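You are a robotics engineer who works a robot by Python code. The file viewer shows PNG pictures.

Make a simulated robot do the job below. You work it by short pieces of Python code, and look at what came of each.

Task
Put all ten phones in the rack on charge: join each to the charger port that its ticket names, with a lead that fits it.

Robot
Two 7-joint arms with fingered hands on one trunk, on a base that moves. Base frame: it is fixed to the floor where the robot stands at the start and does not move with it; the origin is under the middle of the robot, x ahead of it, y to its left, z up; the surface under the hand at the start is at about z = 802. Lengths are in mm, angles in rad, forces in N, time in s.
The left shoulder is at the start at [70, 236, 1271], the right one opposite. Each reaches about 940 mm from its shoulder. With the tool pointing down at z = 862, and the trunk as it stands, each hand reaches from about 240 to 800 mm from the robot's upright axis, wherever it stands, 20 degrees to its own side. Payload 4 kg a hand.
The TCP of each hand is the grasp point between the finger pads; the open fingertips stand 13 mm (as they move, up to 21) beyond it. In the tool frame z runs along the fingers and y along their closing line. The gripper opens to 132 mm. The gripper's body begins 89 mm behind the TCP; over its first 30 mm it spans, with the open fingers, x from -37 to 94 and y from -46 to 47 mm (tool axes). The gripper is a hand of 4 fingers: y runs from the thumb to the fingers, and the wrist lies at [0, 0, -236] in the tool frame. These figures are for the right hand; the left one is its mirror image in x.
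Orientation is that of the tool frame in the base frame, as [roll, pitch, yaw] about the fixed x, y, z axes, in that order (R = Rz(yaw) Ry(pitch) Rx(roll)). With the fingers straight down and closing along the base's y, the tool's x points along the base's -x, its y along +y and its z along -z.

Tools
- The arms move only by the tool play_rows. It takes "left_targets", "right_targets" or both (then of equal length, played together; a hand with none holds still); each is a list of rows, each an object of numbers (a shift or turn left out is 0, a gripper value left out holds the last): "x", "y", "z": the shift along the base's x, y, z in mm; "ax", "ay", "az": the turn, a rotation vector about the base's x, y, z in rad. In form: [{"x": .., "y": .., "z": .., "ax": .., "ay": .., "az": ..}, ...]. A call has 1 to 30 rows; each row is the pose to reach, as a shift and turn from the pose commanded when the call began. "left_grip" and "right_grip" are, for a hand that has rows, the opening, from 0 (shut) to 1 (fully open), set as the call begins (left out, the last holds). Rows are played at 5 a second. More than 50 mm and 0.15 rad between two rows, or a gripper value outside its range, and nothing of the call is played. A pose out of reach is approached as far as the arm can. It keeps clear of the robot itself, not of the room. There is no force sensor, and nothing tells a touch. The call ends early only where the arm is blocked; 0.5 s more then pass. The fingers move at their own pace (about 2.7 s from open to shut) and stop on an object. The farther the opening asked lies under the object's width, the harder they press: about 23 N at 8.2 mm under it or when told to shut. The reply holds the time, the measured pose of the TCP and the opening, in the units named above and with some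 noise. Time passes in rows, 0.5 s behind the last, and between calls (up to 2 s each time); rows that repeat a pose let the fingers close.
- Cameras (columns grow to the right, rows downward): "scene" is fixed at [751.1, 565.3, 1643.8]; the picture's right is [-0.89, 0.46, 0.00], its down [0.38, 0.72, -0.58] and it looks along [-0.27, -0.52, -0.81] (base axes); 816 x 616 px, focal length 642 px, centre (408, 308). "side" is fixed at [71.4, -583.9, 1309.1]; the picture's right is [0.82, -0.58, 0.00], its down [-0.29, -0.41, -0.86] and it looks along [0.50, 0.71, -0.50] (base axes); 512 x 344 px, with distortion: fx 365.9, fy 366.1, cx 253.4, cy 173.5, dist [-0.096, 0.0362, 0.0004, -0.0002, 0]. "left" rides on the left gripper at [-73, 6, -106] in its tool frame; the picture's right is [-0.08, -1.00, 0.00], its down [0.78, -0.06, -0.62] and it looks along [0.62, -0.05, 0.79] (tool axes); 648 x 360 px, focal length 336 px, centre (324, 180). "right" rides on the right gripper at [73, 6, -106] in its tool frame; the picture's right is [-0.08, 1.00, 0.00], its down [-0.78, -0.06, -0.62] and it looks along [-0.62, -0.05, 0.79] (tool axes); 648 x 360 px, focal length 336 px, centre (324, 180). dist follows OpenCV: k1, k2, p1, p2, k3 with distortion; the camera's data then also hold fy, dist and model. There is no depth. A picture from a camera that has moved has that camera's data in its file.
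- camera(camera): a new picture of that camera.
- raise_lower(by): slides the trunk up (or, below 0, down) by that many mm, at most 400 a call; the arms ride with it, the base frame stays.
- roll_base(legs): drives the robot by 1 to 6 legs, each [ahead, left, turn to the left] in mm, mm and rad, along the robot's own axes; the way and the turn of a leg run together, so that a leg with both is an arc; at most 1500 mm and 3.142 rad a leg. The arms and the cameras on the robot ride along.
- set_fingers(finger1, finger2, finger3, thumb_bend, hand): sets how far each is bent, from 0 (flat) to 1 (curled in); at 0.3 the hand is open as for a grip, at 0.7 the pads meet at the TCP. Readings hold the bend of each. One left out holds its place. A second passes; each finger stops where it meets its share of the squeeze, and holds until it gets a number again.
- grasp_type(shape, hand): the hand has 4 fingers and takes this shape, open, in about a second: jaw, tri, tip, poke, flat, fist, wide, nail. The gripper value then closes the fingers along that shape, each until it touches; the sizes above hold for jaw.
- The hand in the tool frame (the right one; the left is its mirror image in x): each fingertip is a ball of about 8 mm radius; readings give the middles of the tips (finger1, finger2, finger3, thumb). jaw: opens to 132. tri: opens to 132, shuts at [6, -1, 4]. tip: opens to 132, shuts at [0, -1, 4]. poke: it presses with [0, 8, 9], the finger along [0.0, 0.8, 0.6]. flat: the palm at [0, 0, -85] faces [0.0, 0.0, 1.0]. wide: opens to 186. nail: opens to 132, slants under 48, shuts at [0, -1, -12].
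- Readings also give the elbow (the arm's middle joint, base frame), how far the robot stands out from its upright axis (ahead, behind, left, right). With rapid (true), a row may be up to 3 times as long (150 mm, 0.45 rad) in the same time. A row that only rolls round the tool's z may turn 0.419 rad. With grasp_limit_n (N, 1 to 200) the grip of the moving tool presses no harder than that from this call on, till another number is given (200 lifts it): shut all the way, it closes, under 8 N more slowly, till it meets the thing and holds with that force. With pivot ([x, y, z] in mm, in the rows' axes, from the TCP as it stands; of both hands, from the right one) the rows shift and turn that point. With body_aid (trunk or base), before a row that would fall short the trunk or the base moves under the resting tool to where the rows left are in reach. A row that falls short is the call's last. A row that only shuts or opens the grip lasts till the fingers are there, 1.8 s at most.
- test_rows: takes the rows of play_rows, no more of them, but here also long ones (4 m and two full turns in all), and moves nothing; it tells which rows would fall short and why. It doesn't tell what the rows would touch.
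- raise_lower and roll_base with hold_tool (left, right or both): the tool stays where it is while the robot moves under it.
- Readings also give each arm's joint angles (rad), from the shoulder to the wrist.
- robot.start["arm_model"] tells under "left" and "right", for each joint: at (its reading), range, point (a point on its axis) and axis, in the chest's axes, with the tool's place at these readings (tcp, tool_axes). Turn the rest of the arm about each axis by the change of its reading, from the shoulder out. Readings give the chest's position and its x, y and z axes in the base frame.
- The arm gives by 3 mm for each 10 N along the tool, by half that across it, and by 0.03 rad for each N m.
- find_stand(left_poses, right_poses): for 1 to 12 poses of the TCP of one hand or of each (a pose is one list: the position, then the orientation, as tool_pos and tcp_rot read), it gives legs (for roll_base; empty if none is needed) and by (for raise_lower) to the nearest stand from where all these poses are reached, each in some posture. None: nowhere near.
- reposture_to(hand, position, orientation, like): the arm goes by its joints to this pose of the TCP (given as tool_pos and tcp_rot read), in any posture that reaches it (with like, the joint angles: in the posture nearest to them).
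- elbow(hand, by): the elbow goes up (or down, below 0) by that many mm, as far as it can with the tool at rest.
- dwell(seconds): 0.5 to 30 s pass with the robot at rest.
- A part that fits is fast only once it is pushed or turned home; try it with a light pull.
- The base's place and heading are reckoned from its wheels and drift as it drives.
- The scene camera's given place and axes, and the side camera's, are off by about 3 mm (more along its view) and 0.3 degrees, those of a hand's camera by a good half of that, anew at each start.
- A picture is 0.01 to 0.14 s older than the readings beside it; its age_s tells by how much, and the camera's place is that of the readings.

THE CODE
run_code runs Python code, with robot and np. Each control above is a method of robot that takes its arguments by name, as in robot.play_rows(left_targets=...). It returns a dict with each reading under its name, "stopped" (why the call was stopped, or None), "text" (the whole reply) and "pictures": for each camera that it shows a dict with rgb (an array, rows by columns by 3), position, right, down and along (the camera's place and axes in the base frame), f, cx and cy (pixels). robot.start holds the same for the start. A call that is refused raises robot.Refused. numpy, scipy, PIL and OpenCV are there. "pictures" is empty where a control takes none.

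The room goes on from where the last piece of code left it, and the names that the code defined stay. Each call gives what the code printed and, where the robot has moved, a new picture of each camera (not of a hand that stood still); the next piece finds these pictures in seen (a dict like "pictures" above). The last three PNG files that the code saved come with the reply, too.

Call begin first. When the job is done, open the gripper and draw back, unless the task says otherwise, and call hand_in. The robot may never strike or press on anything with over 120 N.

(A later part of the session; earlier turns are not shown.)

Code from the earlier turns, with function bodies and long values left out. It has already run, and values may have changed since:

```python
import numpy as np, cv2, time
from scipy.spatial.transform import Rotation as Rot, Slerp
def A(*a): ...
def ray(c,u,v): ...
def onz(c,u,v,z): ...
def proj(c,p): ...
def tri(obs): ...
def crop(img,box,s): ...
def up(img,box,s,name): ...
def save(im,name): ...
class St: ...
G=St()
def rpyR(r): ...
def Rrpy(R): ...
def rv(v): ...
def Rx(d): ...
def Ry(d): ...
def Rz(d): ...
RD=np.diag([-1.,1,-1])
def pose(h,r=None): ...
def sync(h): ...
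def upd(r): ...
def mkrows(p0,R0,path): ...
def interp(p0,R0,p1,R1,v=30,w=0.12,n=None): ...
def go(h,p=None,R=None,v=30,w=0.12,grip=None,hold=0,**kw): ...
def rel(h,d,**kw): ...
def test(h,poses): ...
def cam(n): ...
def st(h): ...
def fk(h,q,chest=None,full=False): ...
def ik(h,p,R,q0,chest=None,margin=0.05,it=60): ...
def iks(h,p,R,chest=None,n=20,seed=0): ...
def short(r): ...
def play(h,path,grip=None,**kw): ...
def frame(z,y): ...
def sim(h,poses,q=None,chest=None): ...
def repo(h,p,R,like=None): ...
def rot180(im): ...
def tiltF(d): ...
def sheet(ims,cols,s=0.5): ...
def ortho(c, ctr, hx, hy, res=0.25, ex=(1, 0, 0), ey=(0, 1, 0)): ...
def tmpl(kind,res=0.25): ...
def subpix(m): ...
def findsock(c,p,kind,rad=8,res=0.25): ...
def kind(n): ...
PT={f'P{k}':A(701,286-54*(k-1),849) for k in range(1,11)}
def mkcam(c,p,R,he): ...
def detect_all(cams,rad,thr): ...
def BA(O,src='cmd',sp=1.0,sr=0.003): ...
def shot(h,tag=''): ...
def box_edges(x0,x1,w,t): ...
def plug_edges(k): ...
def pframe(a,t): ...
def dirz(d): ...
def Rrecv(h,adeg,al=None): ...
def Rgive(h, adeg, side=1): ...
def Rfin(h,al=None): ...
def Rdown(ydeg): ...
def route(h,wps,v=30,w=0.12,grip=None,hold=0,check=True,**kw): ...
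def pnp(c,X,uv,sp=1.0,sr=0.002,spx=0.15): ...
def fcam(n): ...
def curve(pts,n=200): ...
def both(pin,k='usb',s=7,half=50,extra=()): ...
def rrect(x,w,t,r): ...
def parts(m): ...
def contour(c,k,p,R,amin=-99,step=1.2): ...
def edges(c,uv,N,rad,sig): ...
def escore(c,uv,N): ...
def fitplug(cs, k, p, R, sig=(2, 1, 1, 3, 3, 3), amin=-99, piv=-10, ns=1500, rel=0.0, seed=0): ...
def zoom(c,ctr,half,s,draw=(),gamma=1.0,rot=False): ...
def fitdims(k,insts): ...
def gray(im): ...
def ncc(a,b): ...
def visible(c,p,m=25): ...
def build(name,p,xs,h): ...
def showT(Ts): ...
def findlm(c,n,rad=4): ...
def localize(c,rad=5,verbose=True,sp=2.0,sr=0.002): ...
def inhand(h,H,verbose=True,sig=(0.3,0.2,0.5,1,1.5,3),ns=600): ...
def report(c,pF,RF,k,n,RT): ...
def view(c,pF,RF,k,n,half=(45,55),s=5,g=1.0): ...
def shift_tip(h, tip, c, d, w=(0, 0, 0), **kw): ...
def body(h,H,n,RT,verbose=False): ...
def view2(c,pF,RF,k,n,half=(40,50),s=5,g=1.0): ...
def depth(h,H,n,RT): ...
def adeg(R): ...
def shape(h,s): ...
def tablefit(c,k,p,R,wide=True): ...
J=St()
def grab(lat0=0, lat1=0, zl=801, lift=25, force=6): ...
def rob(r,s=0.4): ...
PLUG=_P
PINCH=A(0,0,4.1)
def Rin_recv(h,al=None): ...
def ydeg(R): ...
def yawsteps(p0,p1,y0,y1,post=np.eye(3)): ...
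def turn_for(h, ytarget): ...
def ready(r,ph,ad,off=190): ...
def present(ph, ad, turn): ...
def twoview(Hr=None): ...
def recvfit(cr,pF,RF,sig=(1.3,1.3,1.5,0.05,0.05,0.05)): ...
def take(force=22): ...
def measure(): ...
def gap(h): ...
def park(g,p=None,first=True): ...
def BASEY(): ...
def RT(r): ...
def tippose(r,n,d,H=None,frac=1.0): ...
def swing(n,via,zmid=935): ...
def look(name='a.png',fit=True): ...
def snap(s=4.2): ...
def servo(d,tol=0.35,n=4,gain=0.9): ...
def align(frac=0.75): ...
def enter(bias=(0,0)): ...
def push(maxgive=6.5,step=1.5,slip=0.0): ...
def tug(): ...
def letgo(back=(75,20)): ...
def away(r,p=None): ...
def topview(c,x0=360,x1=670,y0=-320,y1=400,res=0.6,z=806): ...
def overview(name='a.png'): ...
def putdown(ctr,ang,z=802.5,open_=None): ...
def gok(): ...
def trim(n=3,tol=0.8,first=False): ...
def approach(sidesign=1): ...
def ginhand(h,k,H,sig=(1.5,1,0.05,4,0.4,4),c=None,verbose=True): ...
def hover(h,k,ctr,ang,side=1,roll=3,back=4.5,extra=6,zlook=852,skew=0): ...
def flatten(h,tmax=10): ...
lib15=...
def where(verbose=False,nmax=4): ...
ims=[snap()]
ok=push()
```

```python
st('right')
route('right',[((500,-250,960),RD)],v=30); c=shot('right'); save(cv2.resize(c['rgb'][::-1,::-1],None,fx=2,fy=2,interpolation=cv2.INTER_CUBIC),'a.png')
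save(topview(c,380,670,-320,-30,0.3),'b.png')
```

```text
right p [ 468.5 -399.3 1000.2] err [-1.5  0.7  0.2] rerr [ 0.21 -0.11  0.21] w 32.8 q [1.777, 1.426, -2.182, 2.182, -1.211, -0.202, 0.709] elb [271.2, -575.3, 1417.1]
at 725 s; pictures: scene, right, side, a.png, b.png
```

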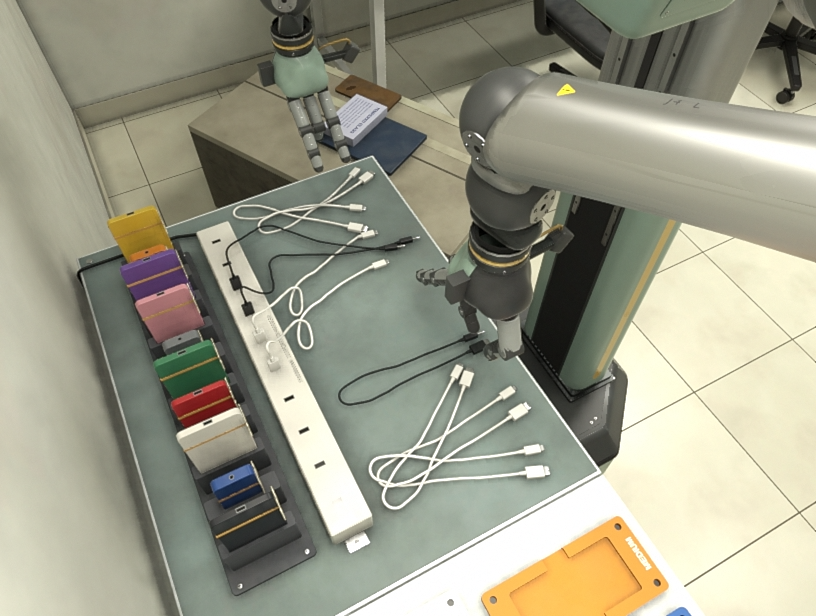

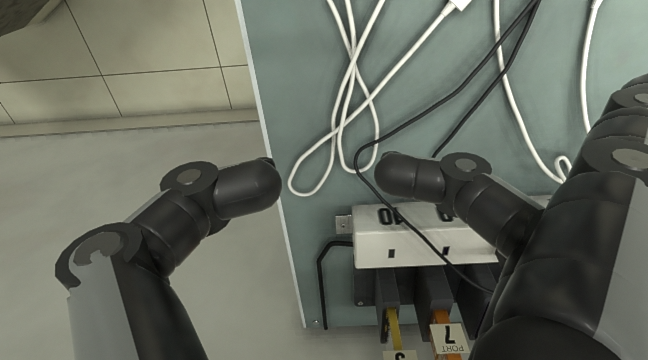

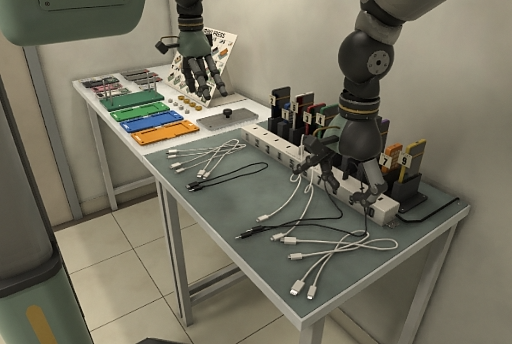

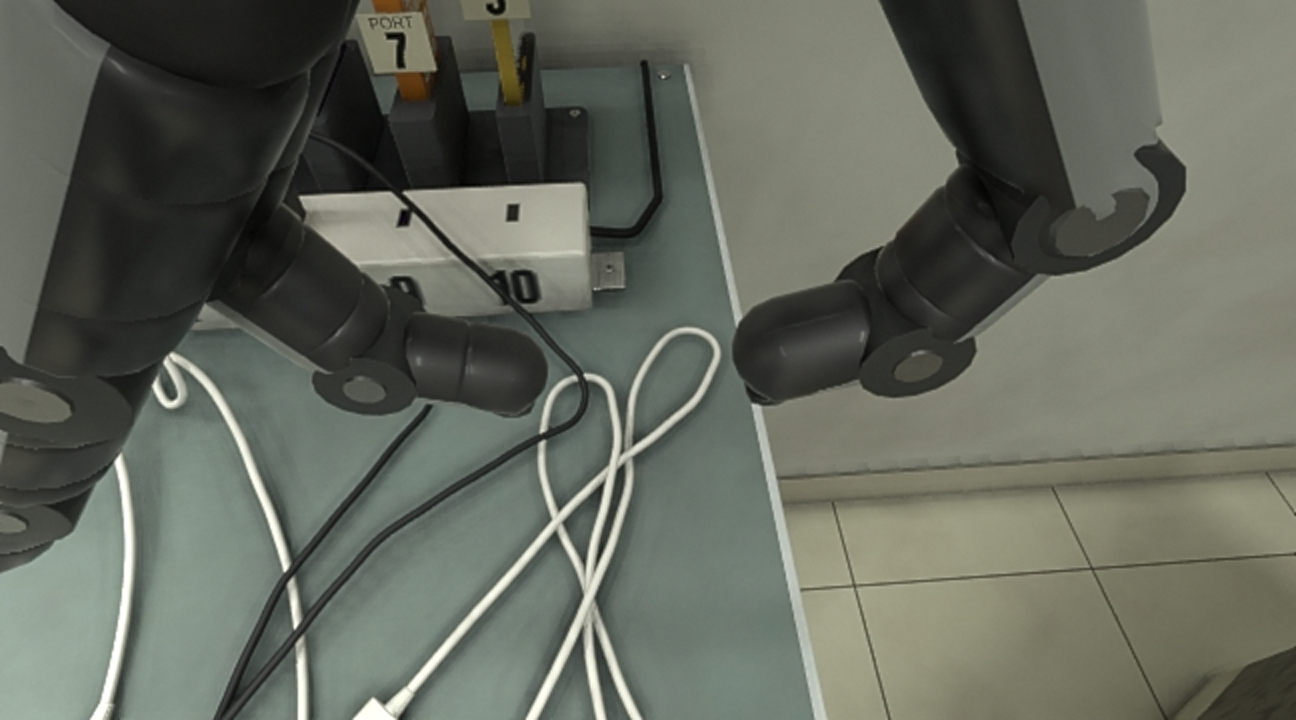

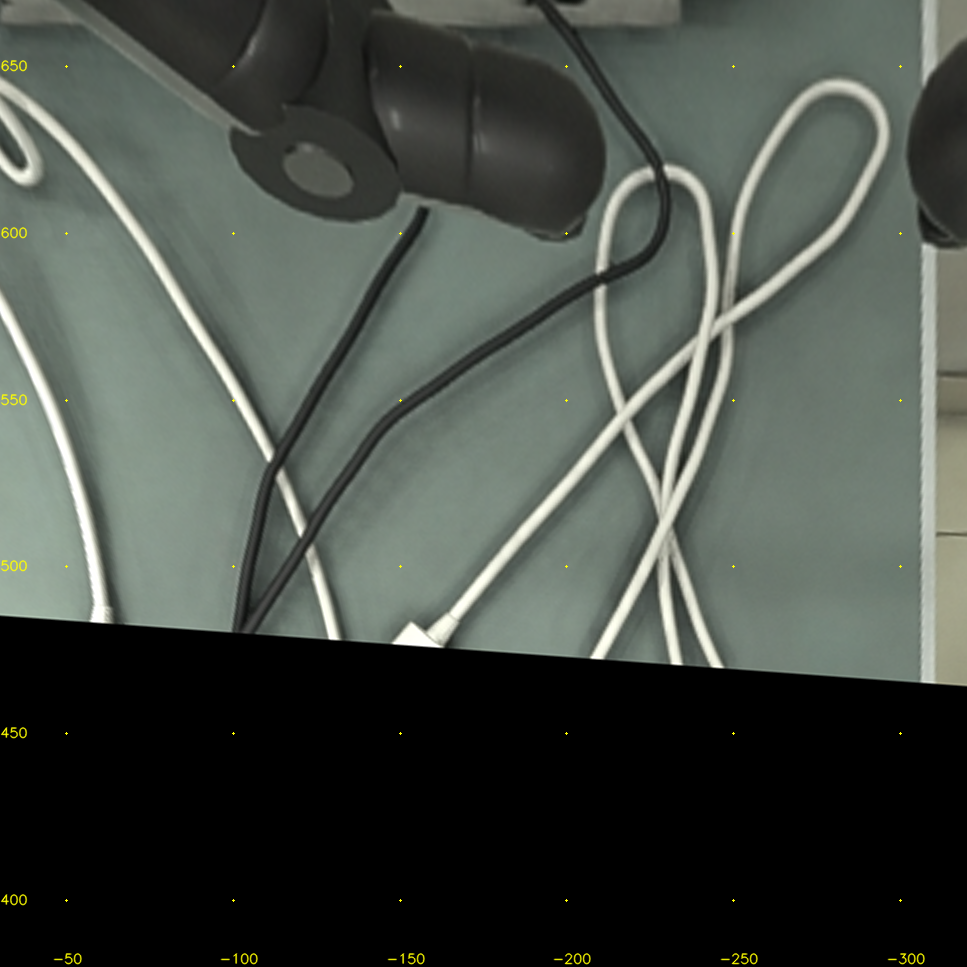

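```python
hover('right','usb',(398,-257),195,side=1,roll=3,back=4.5,extra=5)
```

```text
look [ 387.97 -260.6   804.57] 201.36173195266846 7.19
hover [ 389.4  -260.86  804.52] 201.4662095552858 6.63 [-1.23  0.74  0.01 -0.16 -0.05  0.1 ]
at 730 s; pictures: scene, right, side, a.png
```

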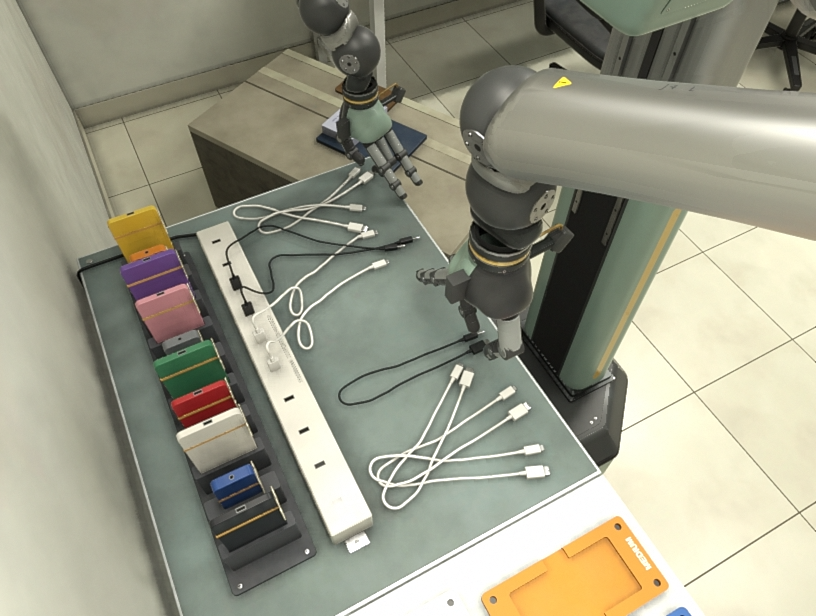

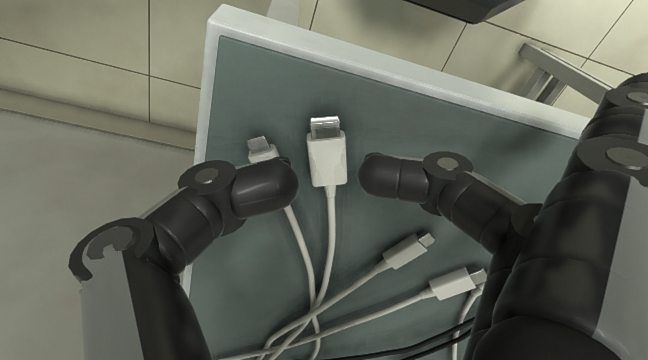

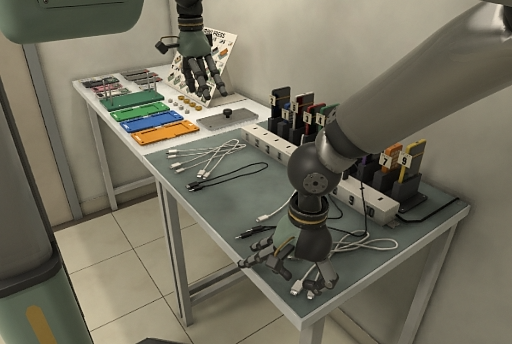

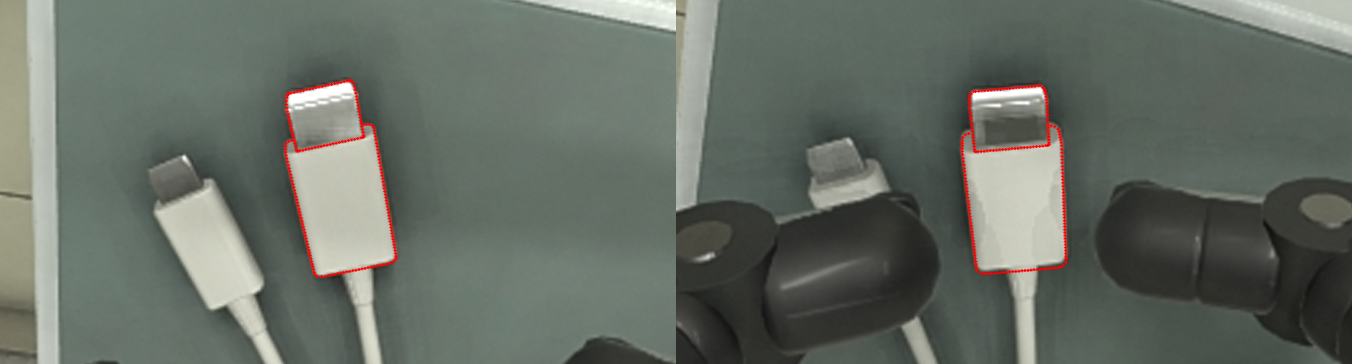

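```python
grab(2,10); print(gok())
```

```text
landed z 805.4
Traceback (most recent call last):
  File "code100", line 1, in <module>
    grab(2,10); print(gok())
    ~~~~^^^^^^
RuntimeError: landed high
at 736 s; pictures: scene, right, side, b.png
```

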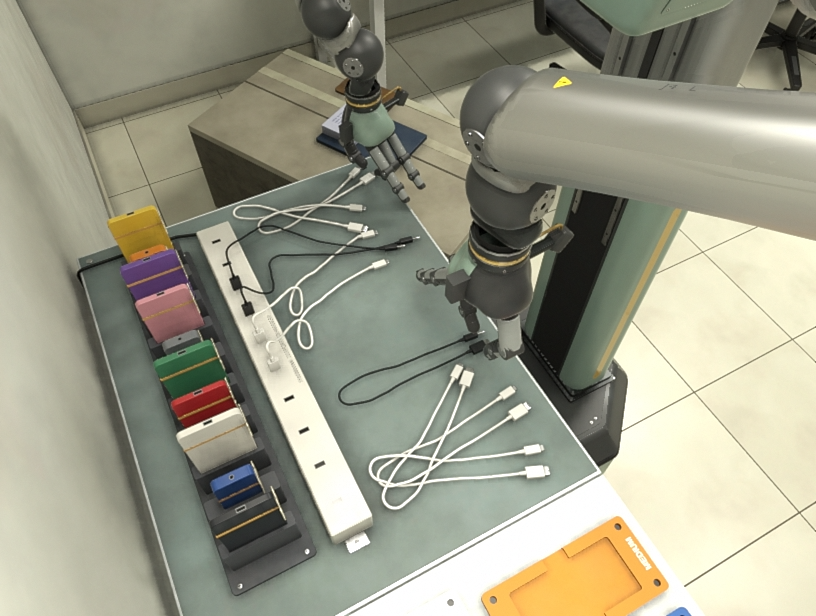

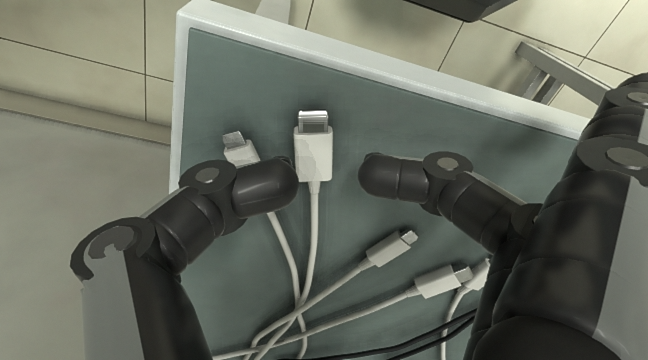

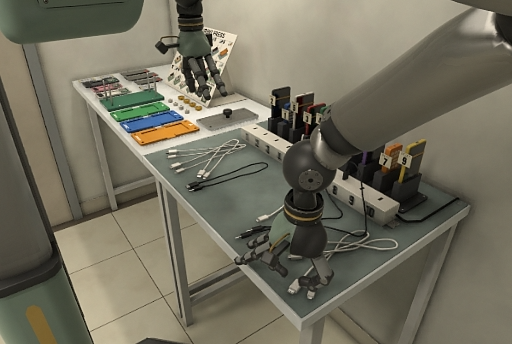

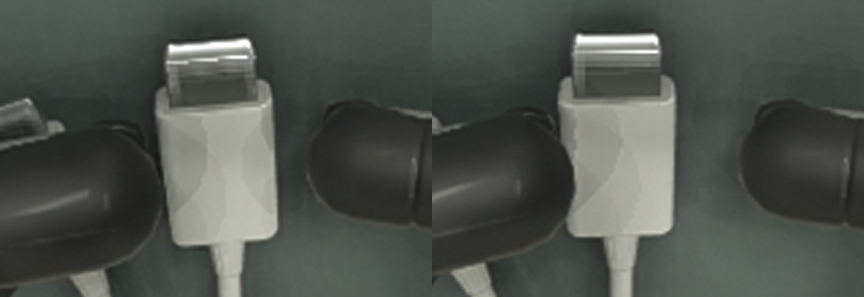

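```python
c=shot('right'); p,R,x,s=tablefit(c,'usb',J.p+4*dirz(111),J.R); print(p,adeg(R),s); J.p,J.R=p,R
p2,R2,x,s=tablefit(c,'c',A(403,-285,804),pframe(dirz(220),[0,0,1])); print(p2,adeg(R2),s, R.T@(p2-p))
save(zoom(c,p-8*R[:,0],(130,70),4,[('plug','usb',p,R),('plug','c',p2,R2)]),'a.png')
```

```text
[ 387.48 -257.54  804.52] 196.8968939481182 6.526321701603861
[ 403.22 -286.71  804.02] 213.91967101919968 4.266752118800044 [-6.58 32.48 -0.7 ]
at 736 s; pictures: a.png
```

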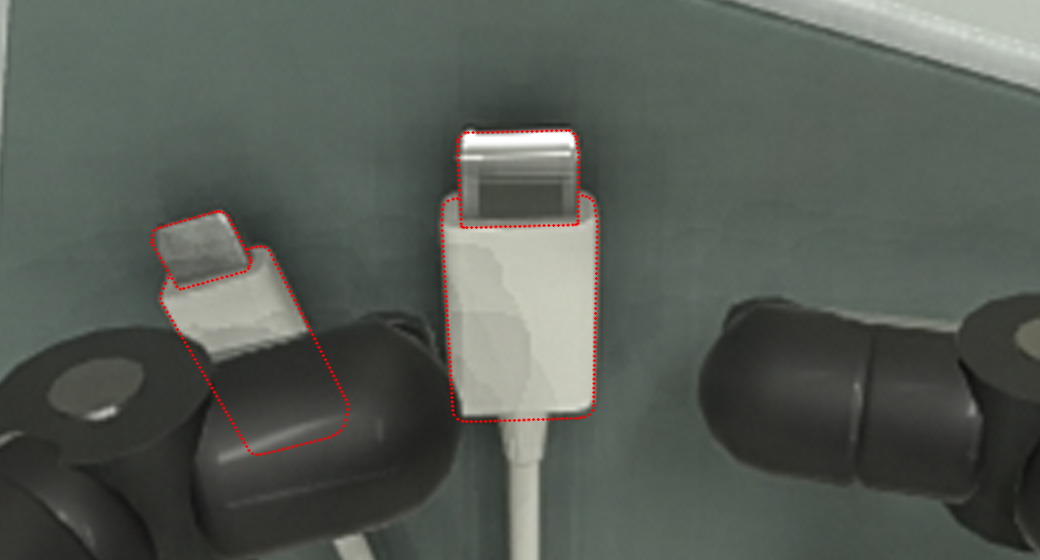

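```python
J.back=4.0
Rg=Rgive('right',adeg(J.R),1)@Rx(-J.roll); q=J.p-J.back*J.R[:,0]
go('right',[q[0],q[1],820],Rg,v=5,hold=2); c=shot('right'); J.p,J.R,x,s=tablefit(c,'usb',J.p,J.R,False); J.err=c['tool'][0]-G.cmd['right'][0]
grab(2,18); print(gok())
```

```text
landed z 803.1
closed 14.7 z 801.6
in giver [ 1.82  0.04 -1.96] rot [-0.15 -0.24 -0.89] 4.08 w 10.5
False
at 746 s; pictures: scene, right, side, b.png
```

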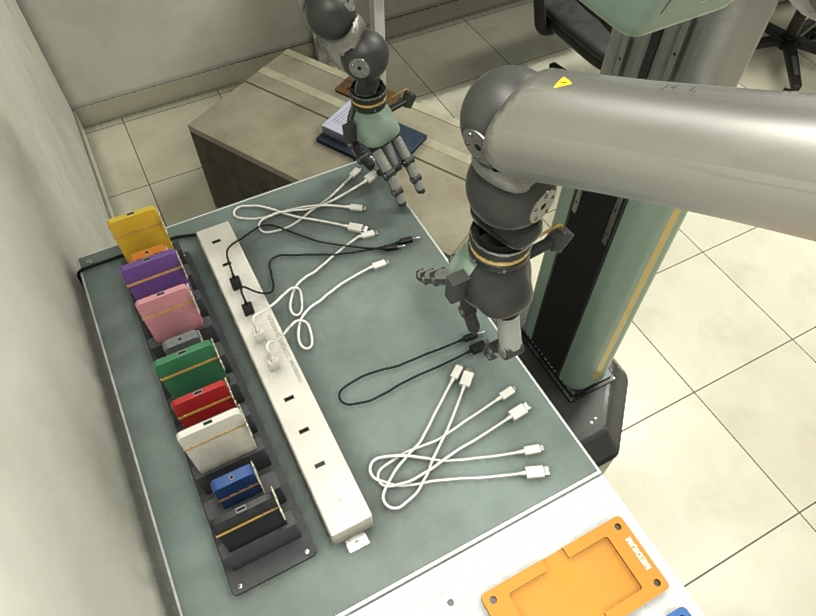

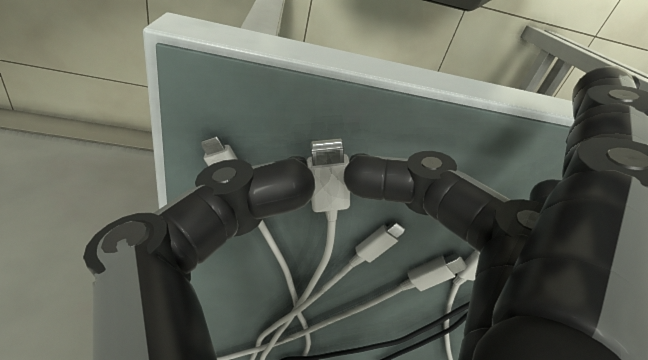

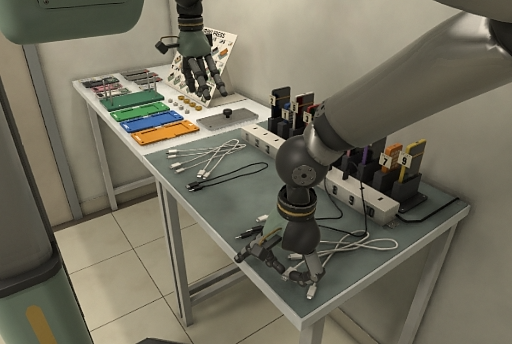

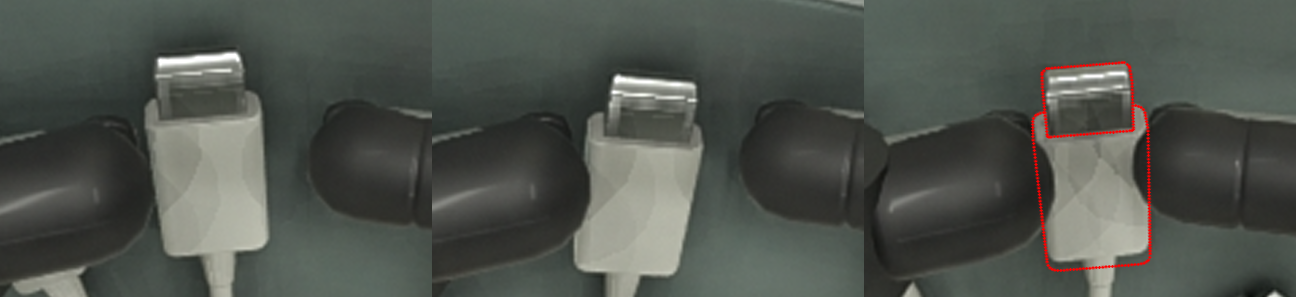

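```python
putdown((398,-228),185,z=804.5)
hover('right','usb',(398,-228),185,side=1,roll=3,back=4.5,extra=5)
```

```text
look [ 385.01 -229.28  804.51] 185.24775616139615 7.52
hover [ 385.4  -228.75  804.49] 185.22288615327545 6.5 [-0.43 -0.49  0.    0.8   0.07 -0.03]
at 758 s; pictures: scene, right, side, a.png
```

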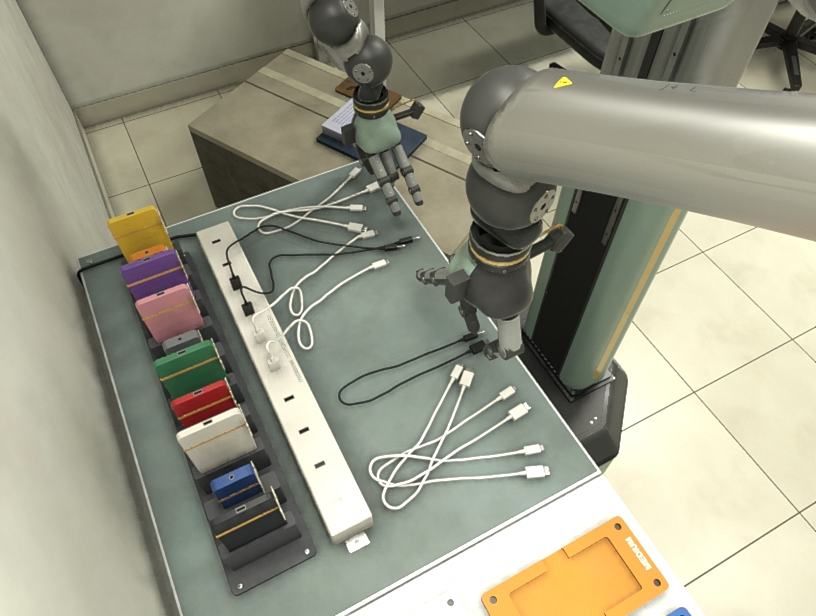

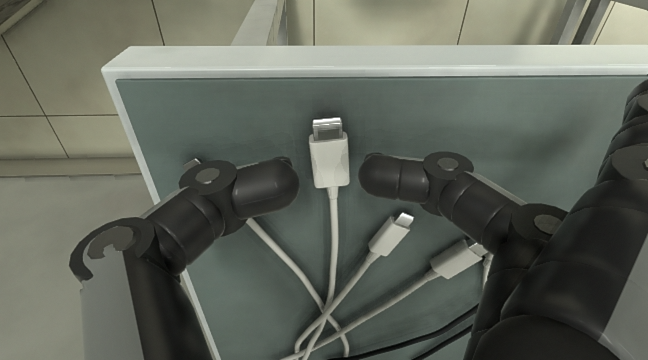

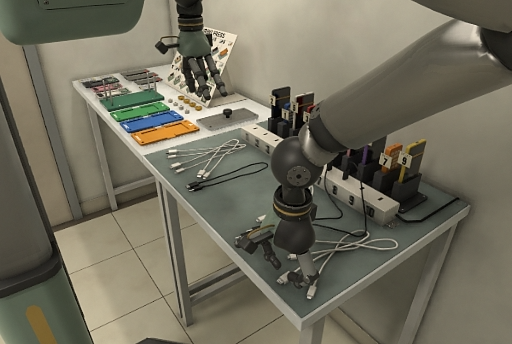

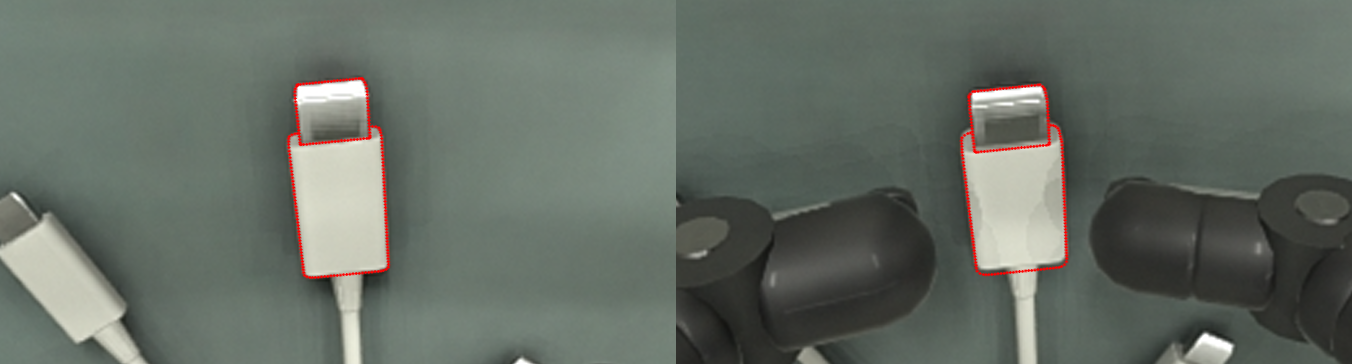

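```python
grab(); print(gok())
```

```text
landed z 801.0
closed 11.7 z 801.5
in giver [ 3.57 -0.92 -2.04] rot [ 6.7  -0.57 -0.01] 4.9 w 11.1
True
at 765 s; pictures: scene, right, side, b.png
```

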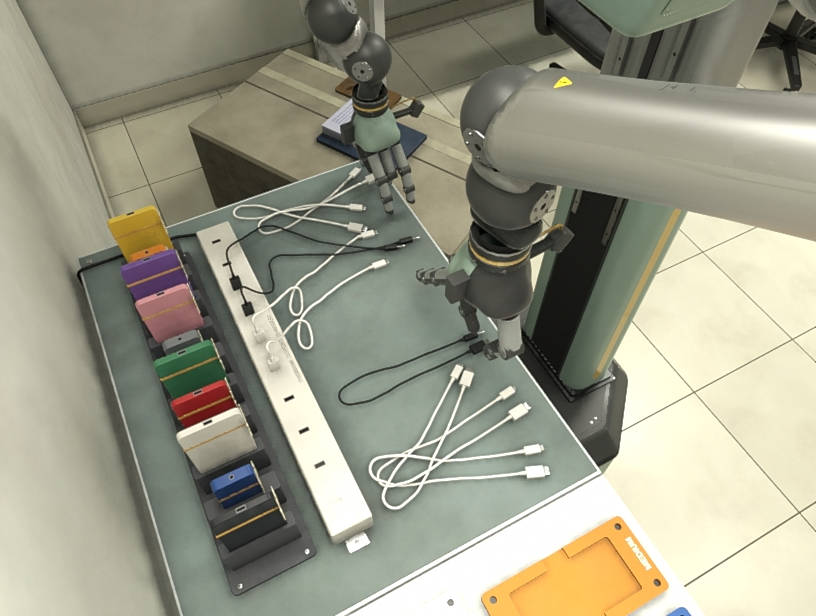

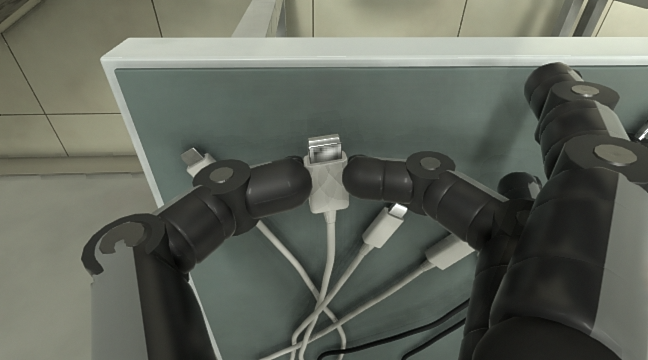

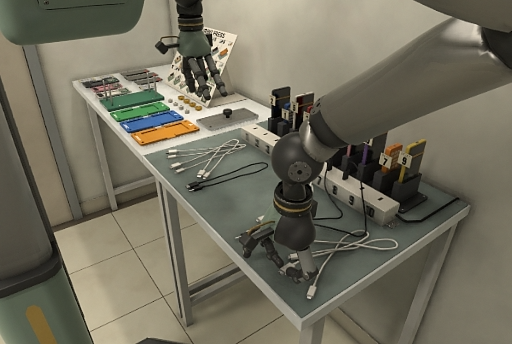

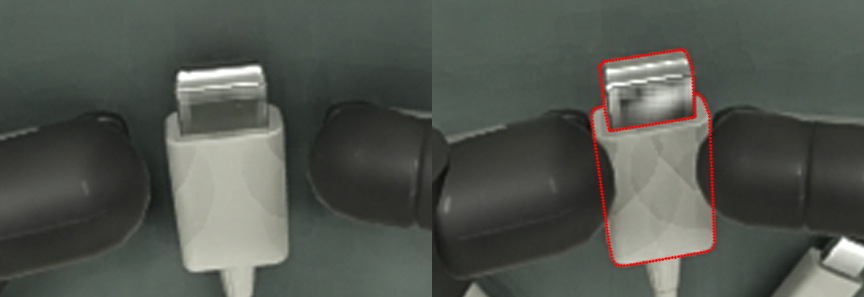

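```python
print(J.ph)
ph=A(505,-130,945); ready('left',ph,-55); present(ph,-55,+1); approach()
```

```text
[500. -20. 945.]
in giver [ 5.02 -0.8  -2.02] rot [-0.03  0.1  -0.9 ] 3.44 w 11.0
giver [ 5.91 -1.23 -2.09] recv offset [-0.67 -0.58 -0.55] 3.36 dp 17.2 to go [15.46 -1.28  0.84]
giver [ 6.05 -1.07 -2.05] recv offset [0.12 0.12 0.69] 3.36 dp 17.3 to go [0.41 0.58 0.49]
at 791 s; pictures: scene, right, left, side, a.png
```

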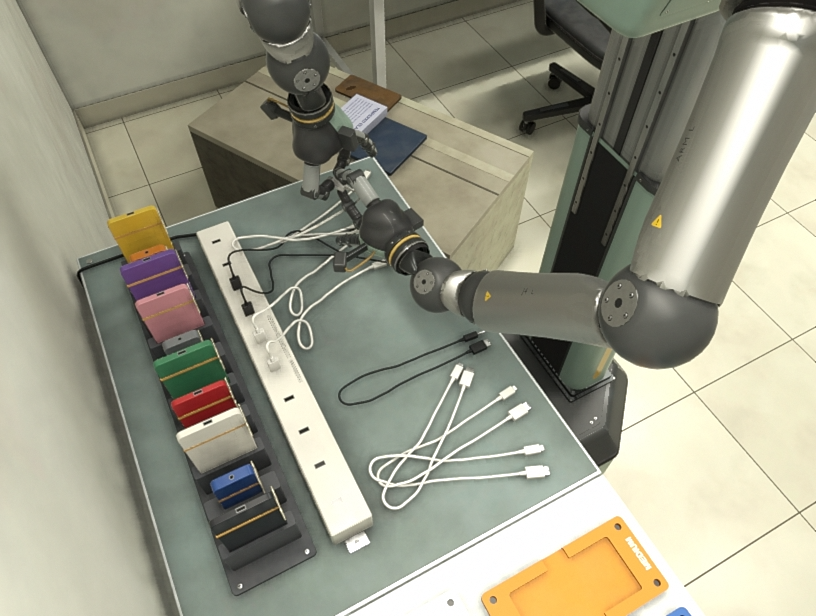

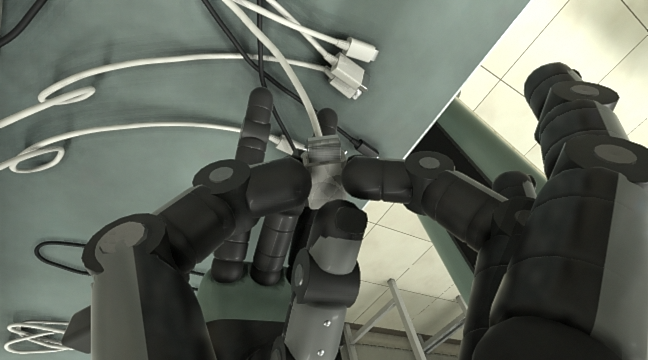

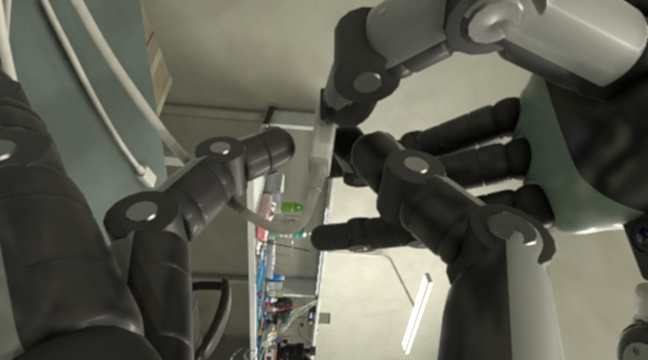

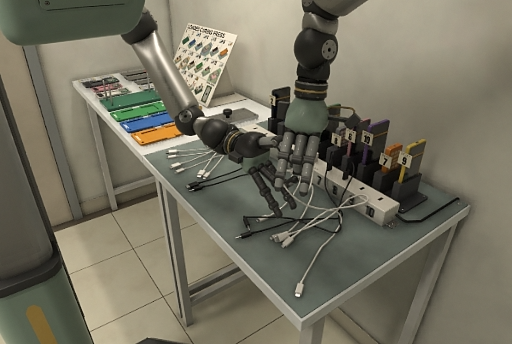

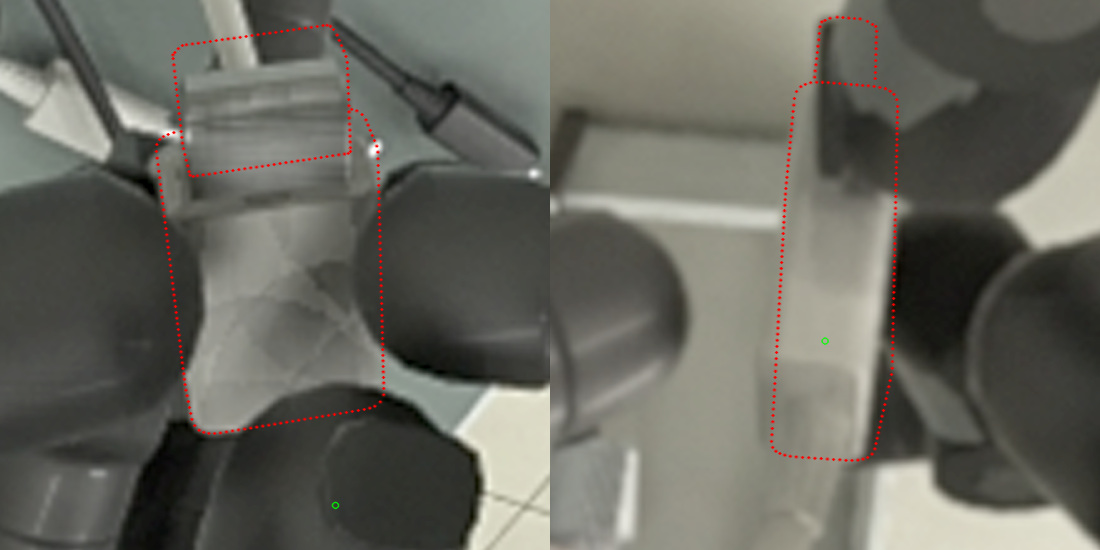

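```python
cg=shot('right'); cr=shot('left'); p,R=cg['tool']
pF0,RF0=p+R@J.Hg['p'],R@J.Hg['R']; out=[]
for sd in range(3):
    pF,RF,x,s=fitplug([cg,cr],'usb',pF0-2*RF0[:,0],RF0,sig=(2,1,1,4,5,3),rel=1.0,piv=-5,seed=sd,ns=2500); print(x,s); out.append((s,pF,RF,x))
s,pF,RF,x=max(out,key=lambda t:t[0])
pr,Rm=cr['tool']; print('pinch in plug frame',RF.T@(pr+Rm@PINCH-pF-x[6:]))
save(np.hstack([zoom(cg,pF-12*RF[:,0],55,5,[('plug','usb',pF,RF)],gamma=0.8),zoom(cr,pF-12*RF[:,0],55,5,[('plug','usb',pF+x[6:],RF),('pt',pr+Rm@PINCH)],gamma=0.8)]),'a.png')
```

```text
[-0.72 -0.1  -0.85 -0.42 -3.02  0.09  0.53  0.46  1.26] 2.9990128977420074
[-0.78 -0.11 -0.94 -0.09 -2.93  0.05  0.56  0.4   1.32] 2.9669202481668746
[-0.72 -0.09 -0.86 -0.38 -3.01  0.06  0.54  0.5   1.27] 2.9921065457161045
pinch in plug frame [-14.82  -1.05   0.3 ]
at 791 s; pictures: a.png
```

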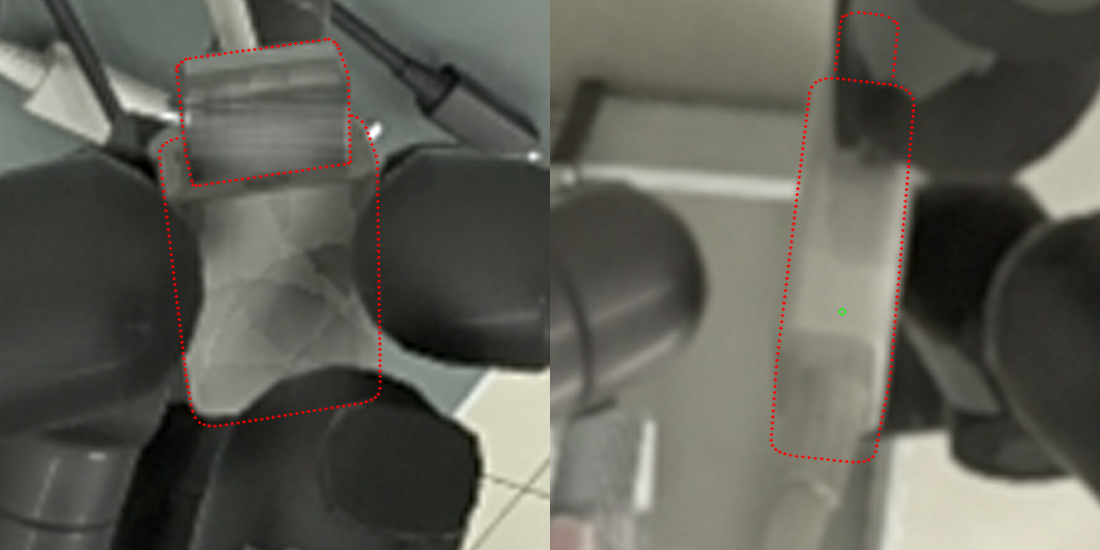

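```python
J.Hg=dict(p=R.T@(pF-p),R=R.T@RF,k='usb')
d=RF@A(-2.0,1.0,0); rel('left',d,v=3,hold=2)
cr=shot('left'); pr,Rm=cr['tool']; J.Hr=dict(p=Rm.T@(pF+x[6:]-pr),R=Rm.T@RF,k='usb'); print(RF.T@(pr+Rm@PINCH-pF-x[6:]))
take()
```

```text
[-17.23  -0.27  -0.28]
receiver gap 19.2 1.8
receiver gap 19.7 [[-22.9, 78.2, 3.7], [0.0, 9.2, 5.1], [22.9, 78.6, 3.4], [1.0, -10.5, 2.8]]
in receiver [17.54  1.45 -0.34] rot [ 0.64 -5.87  0.  ] rel [-0.4  -0.15 -1.09] 4.38
at 801 s; pictures: scene, right, left, side, b.png
```

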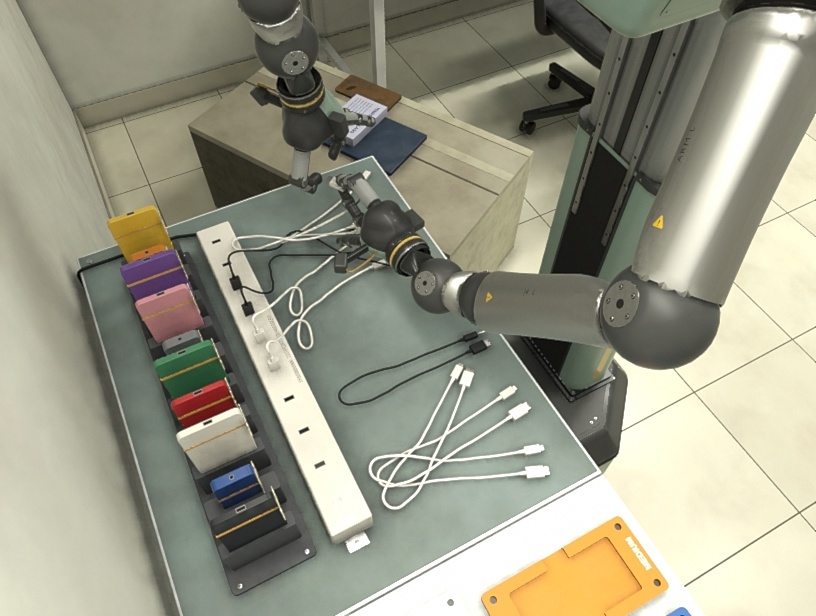

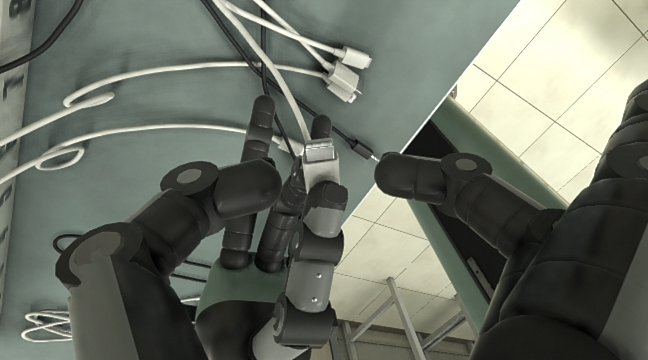

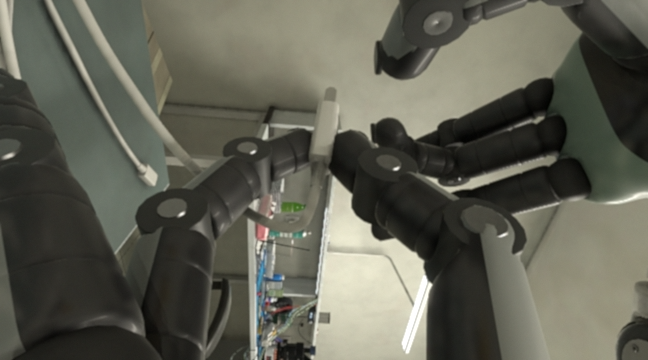

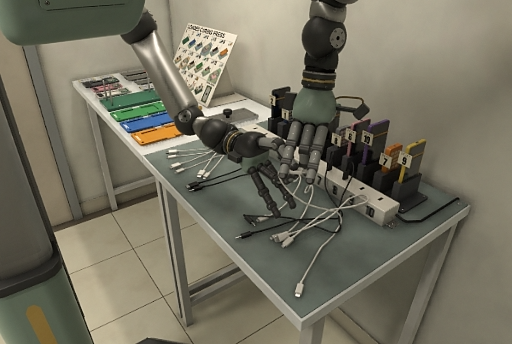

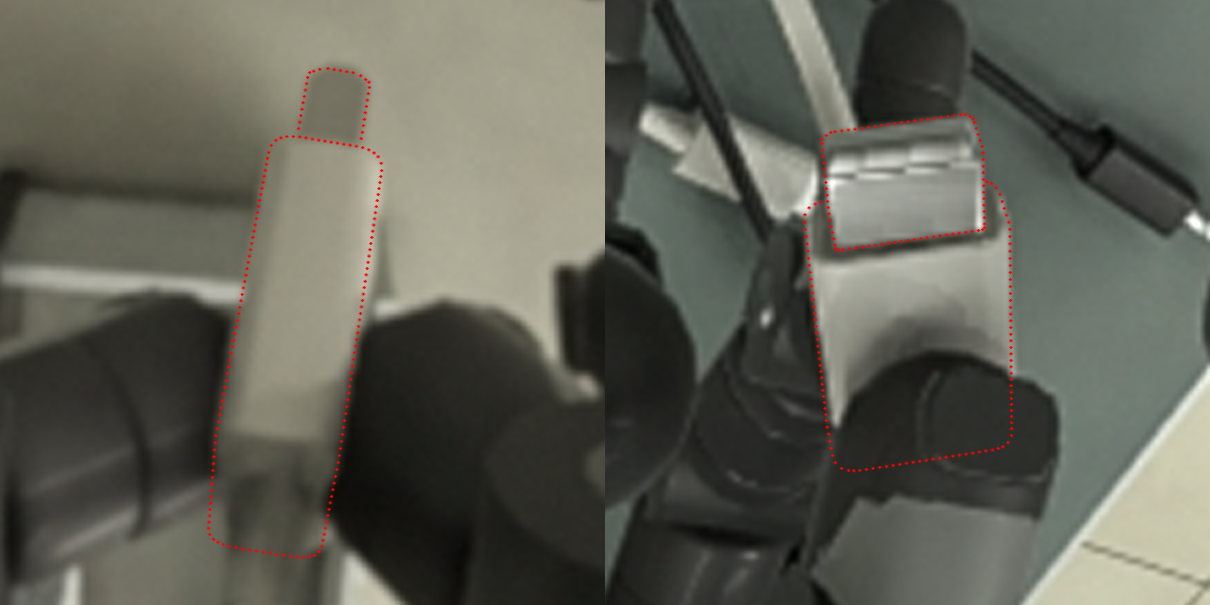

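```python
park('right',(470,-420,1000)); overview()
c=cam('side'); up(c['rgb'],(200,100,440,330),4,'b.png')
```

```text
at 806 s; pictures: scene, right, side, a.png, b.png
```

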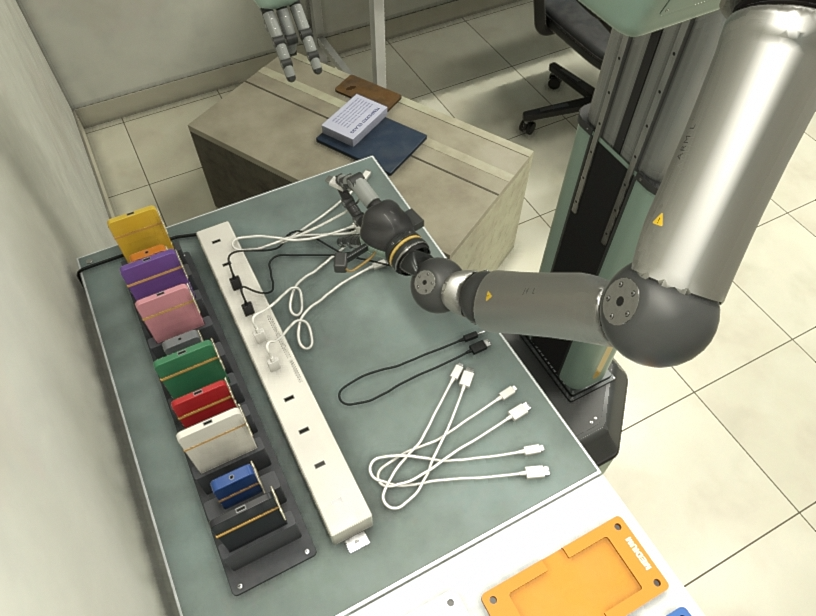

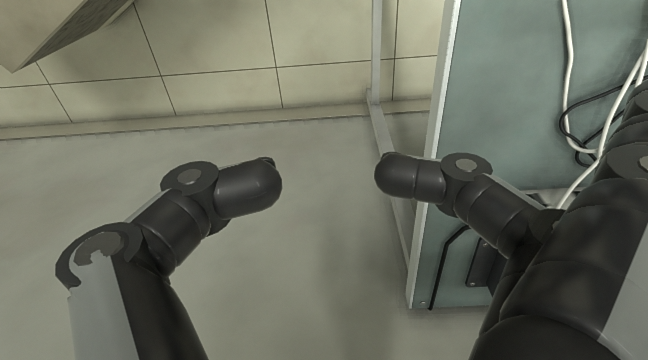

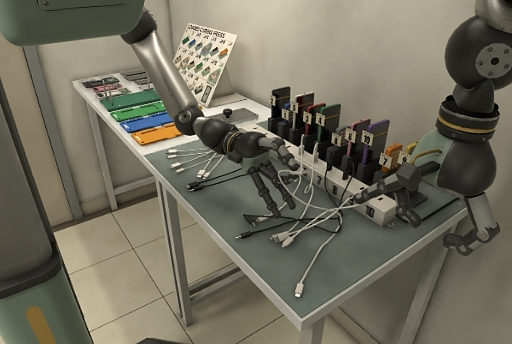

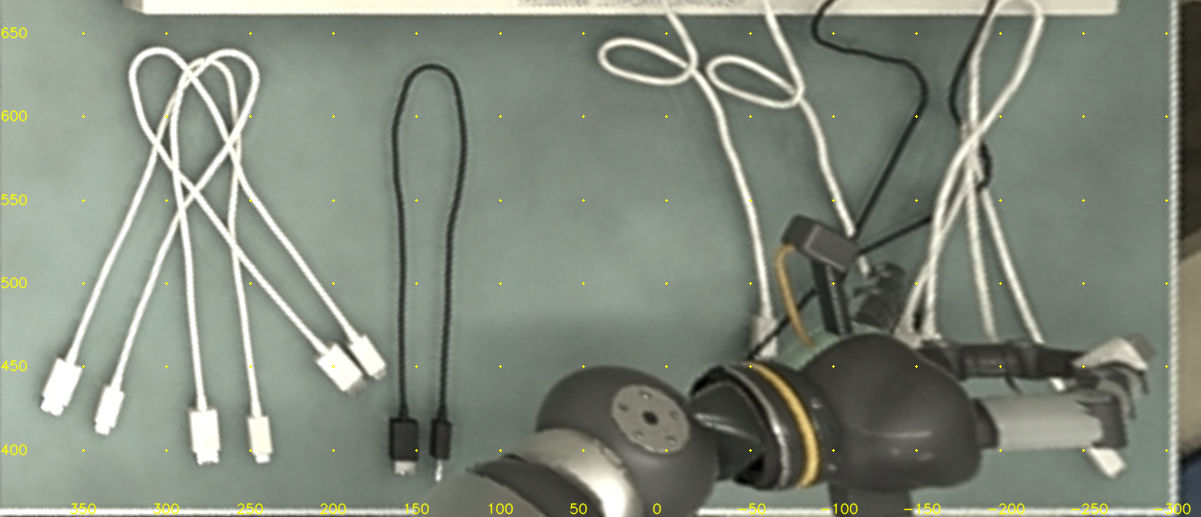

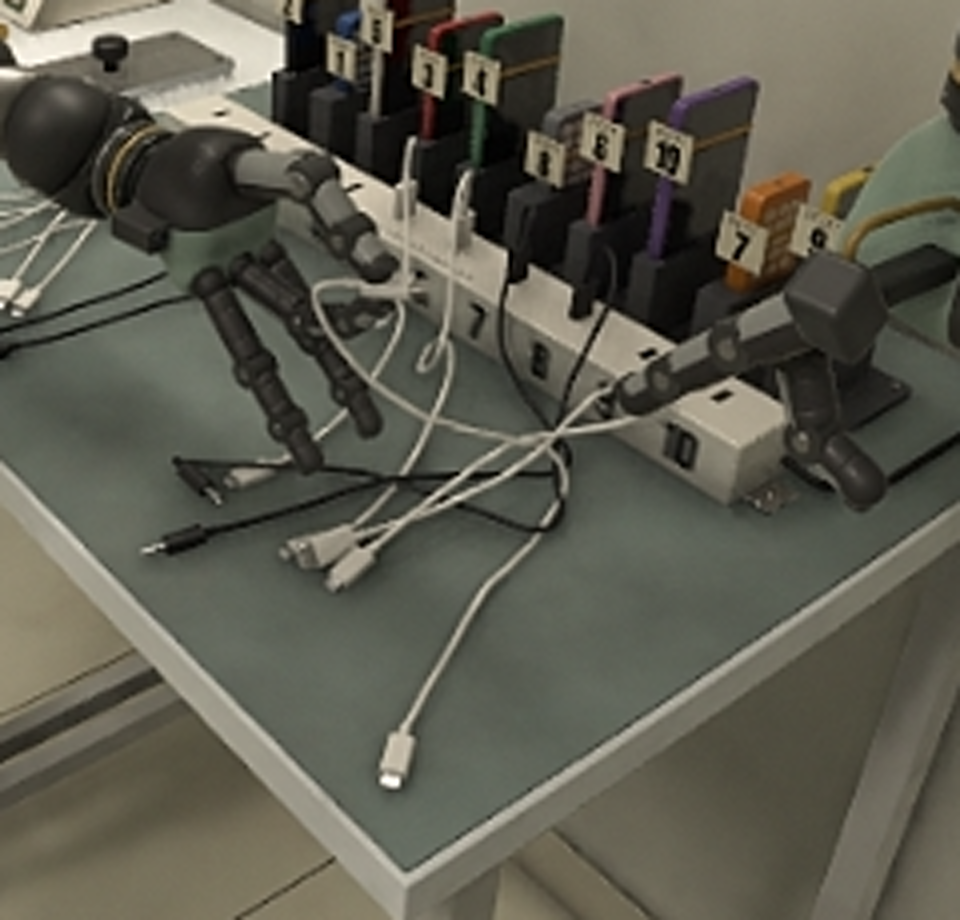

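```python
route('right',[((520,-340,1000),RD)],v=30)
R1=Rz(55)@Ry(-10)@RD
print(test('right',[((560,-290,930),R1)]))
route('right',[((560,-290,930),R1)],v=20); c=shot('right'); save(cv2.resize(c['rgb'][::-1,::-1],None,fx=2,fy=2,interpolation=cv2.INTER_CUBIC),'a.png')
```

```text
every row is in reach
right fingertips at the last pose, as now bent (base frame): [[460.0, -252.0, 938.0], [538.0, -278.0, 941.0], [487.0, -215.0, 946.0], [579.0, -307.0, 942.0]]
at 810 s; pictures: scene, right, side, a.png
```

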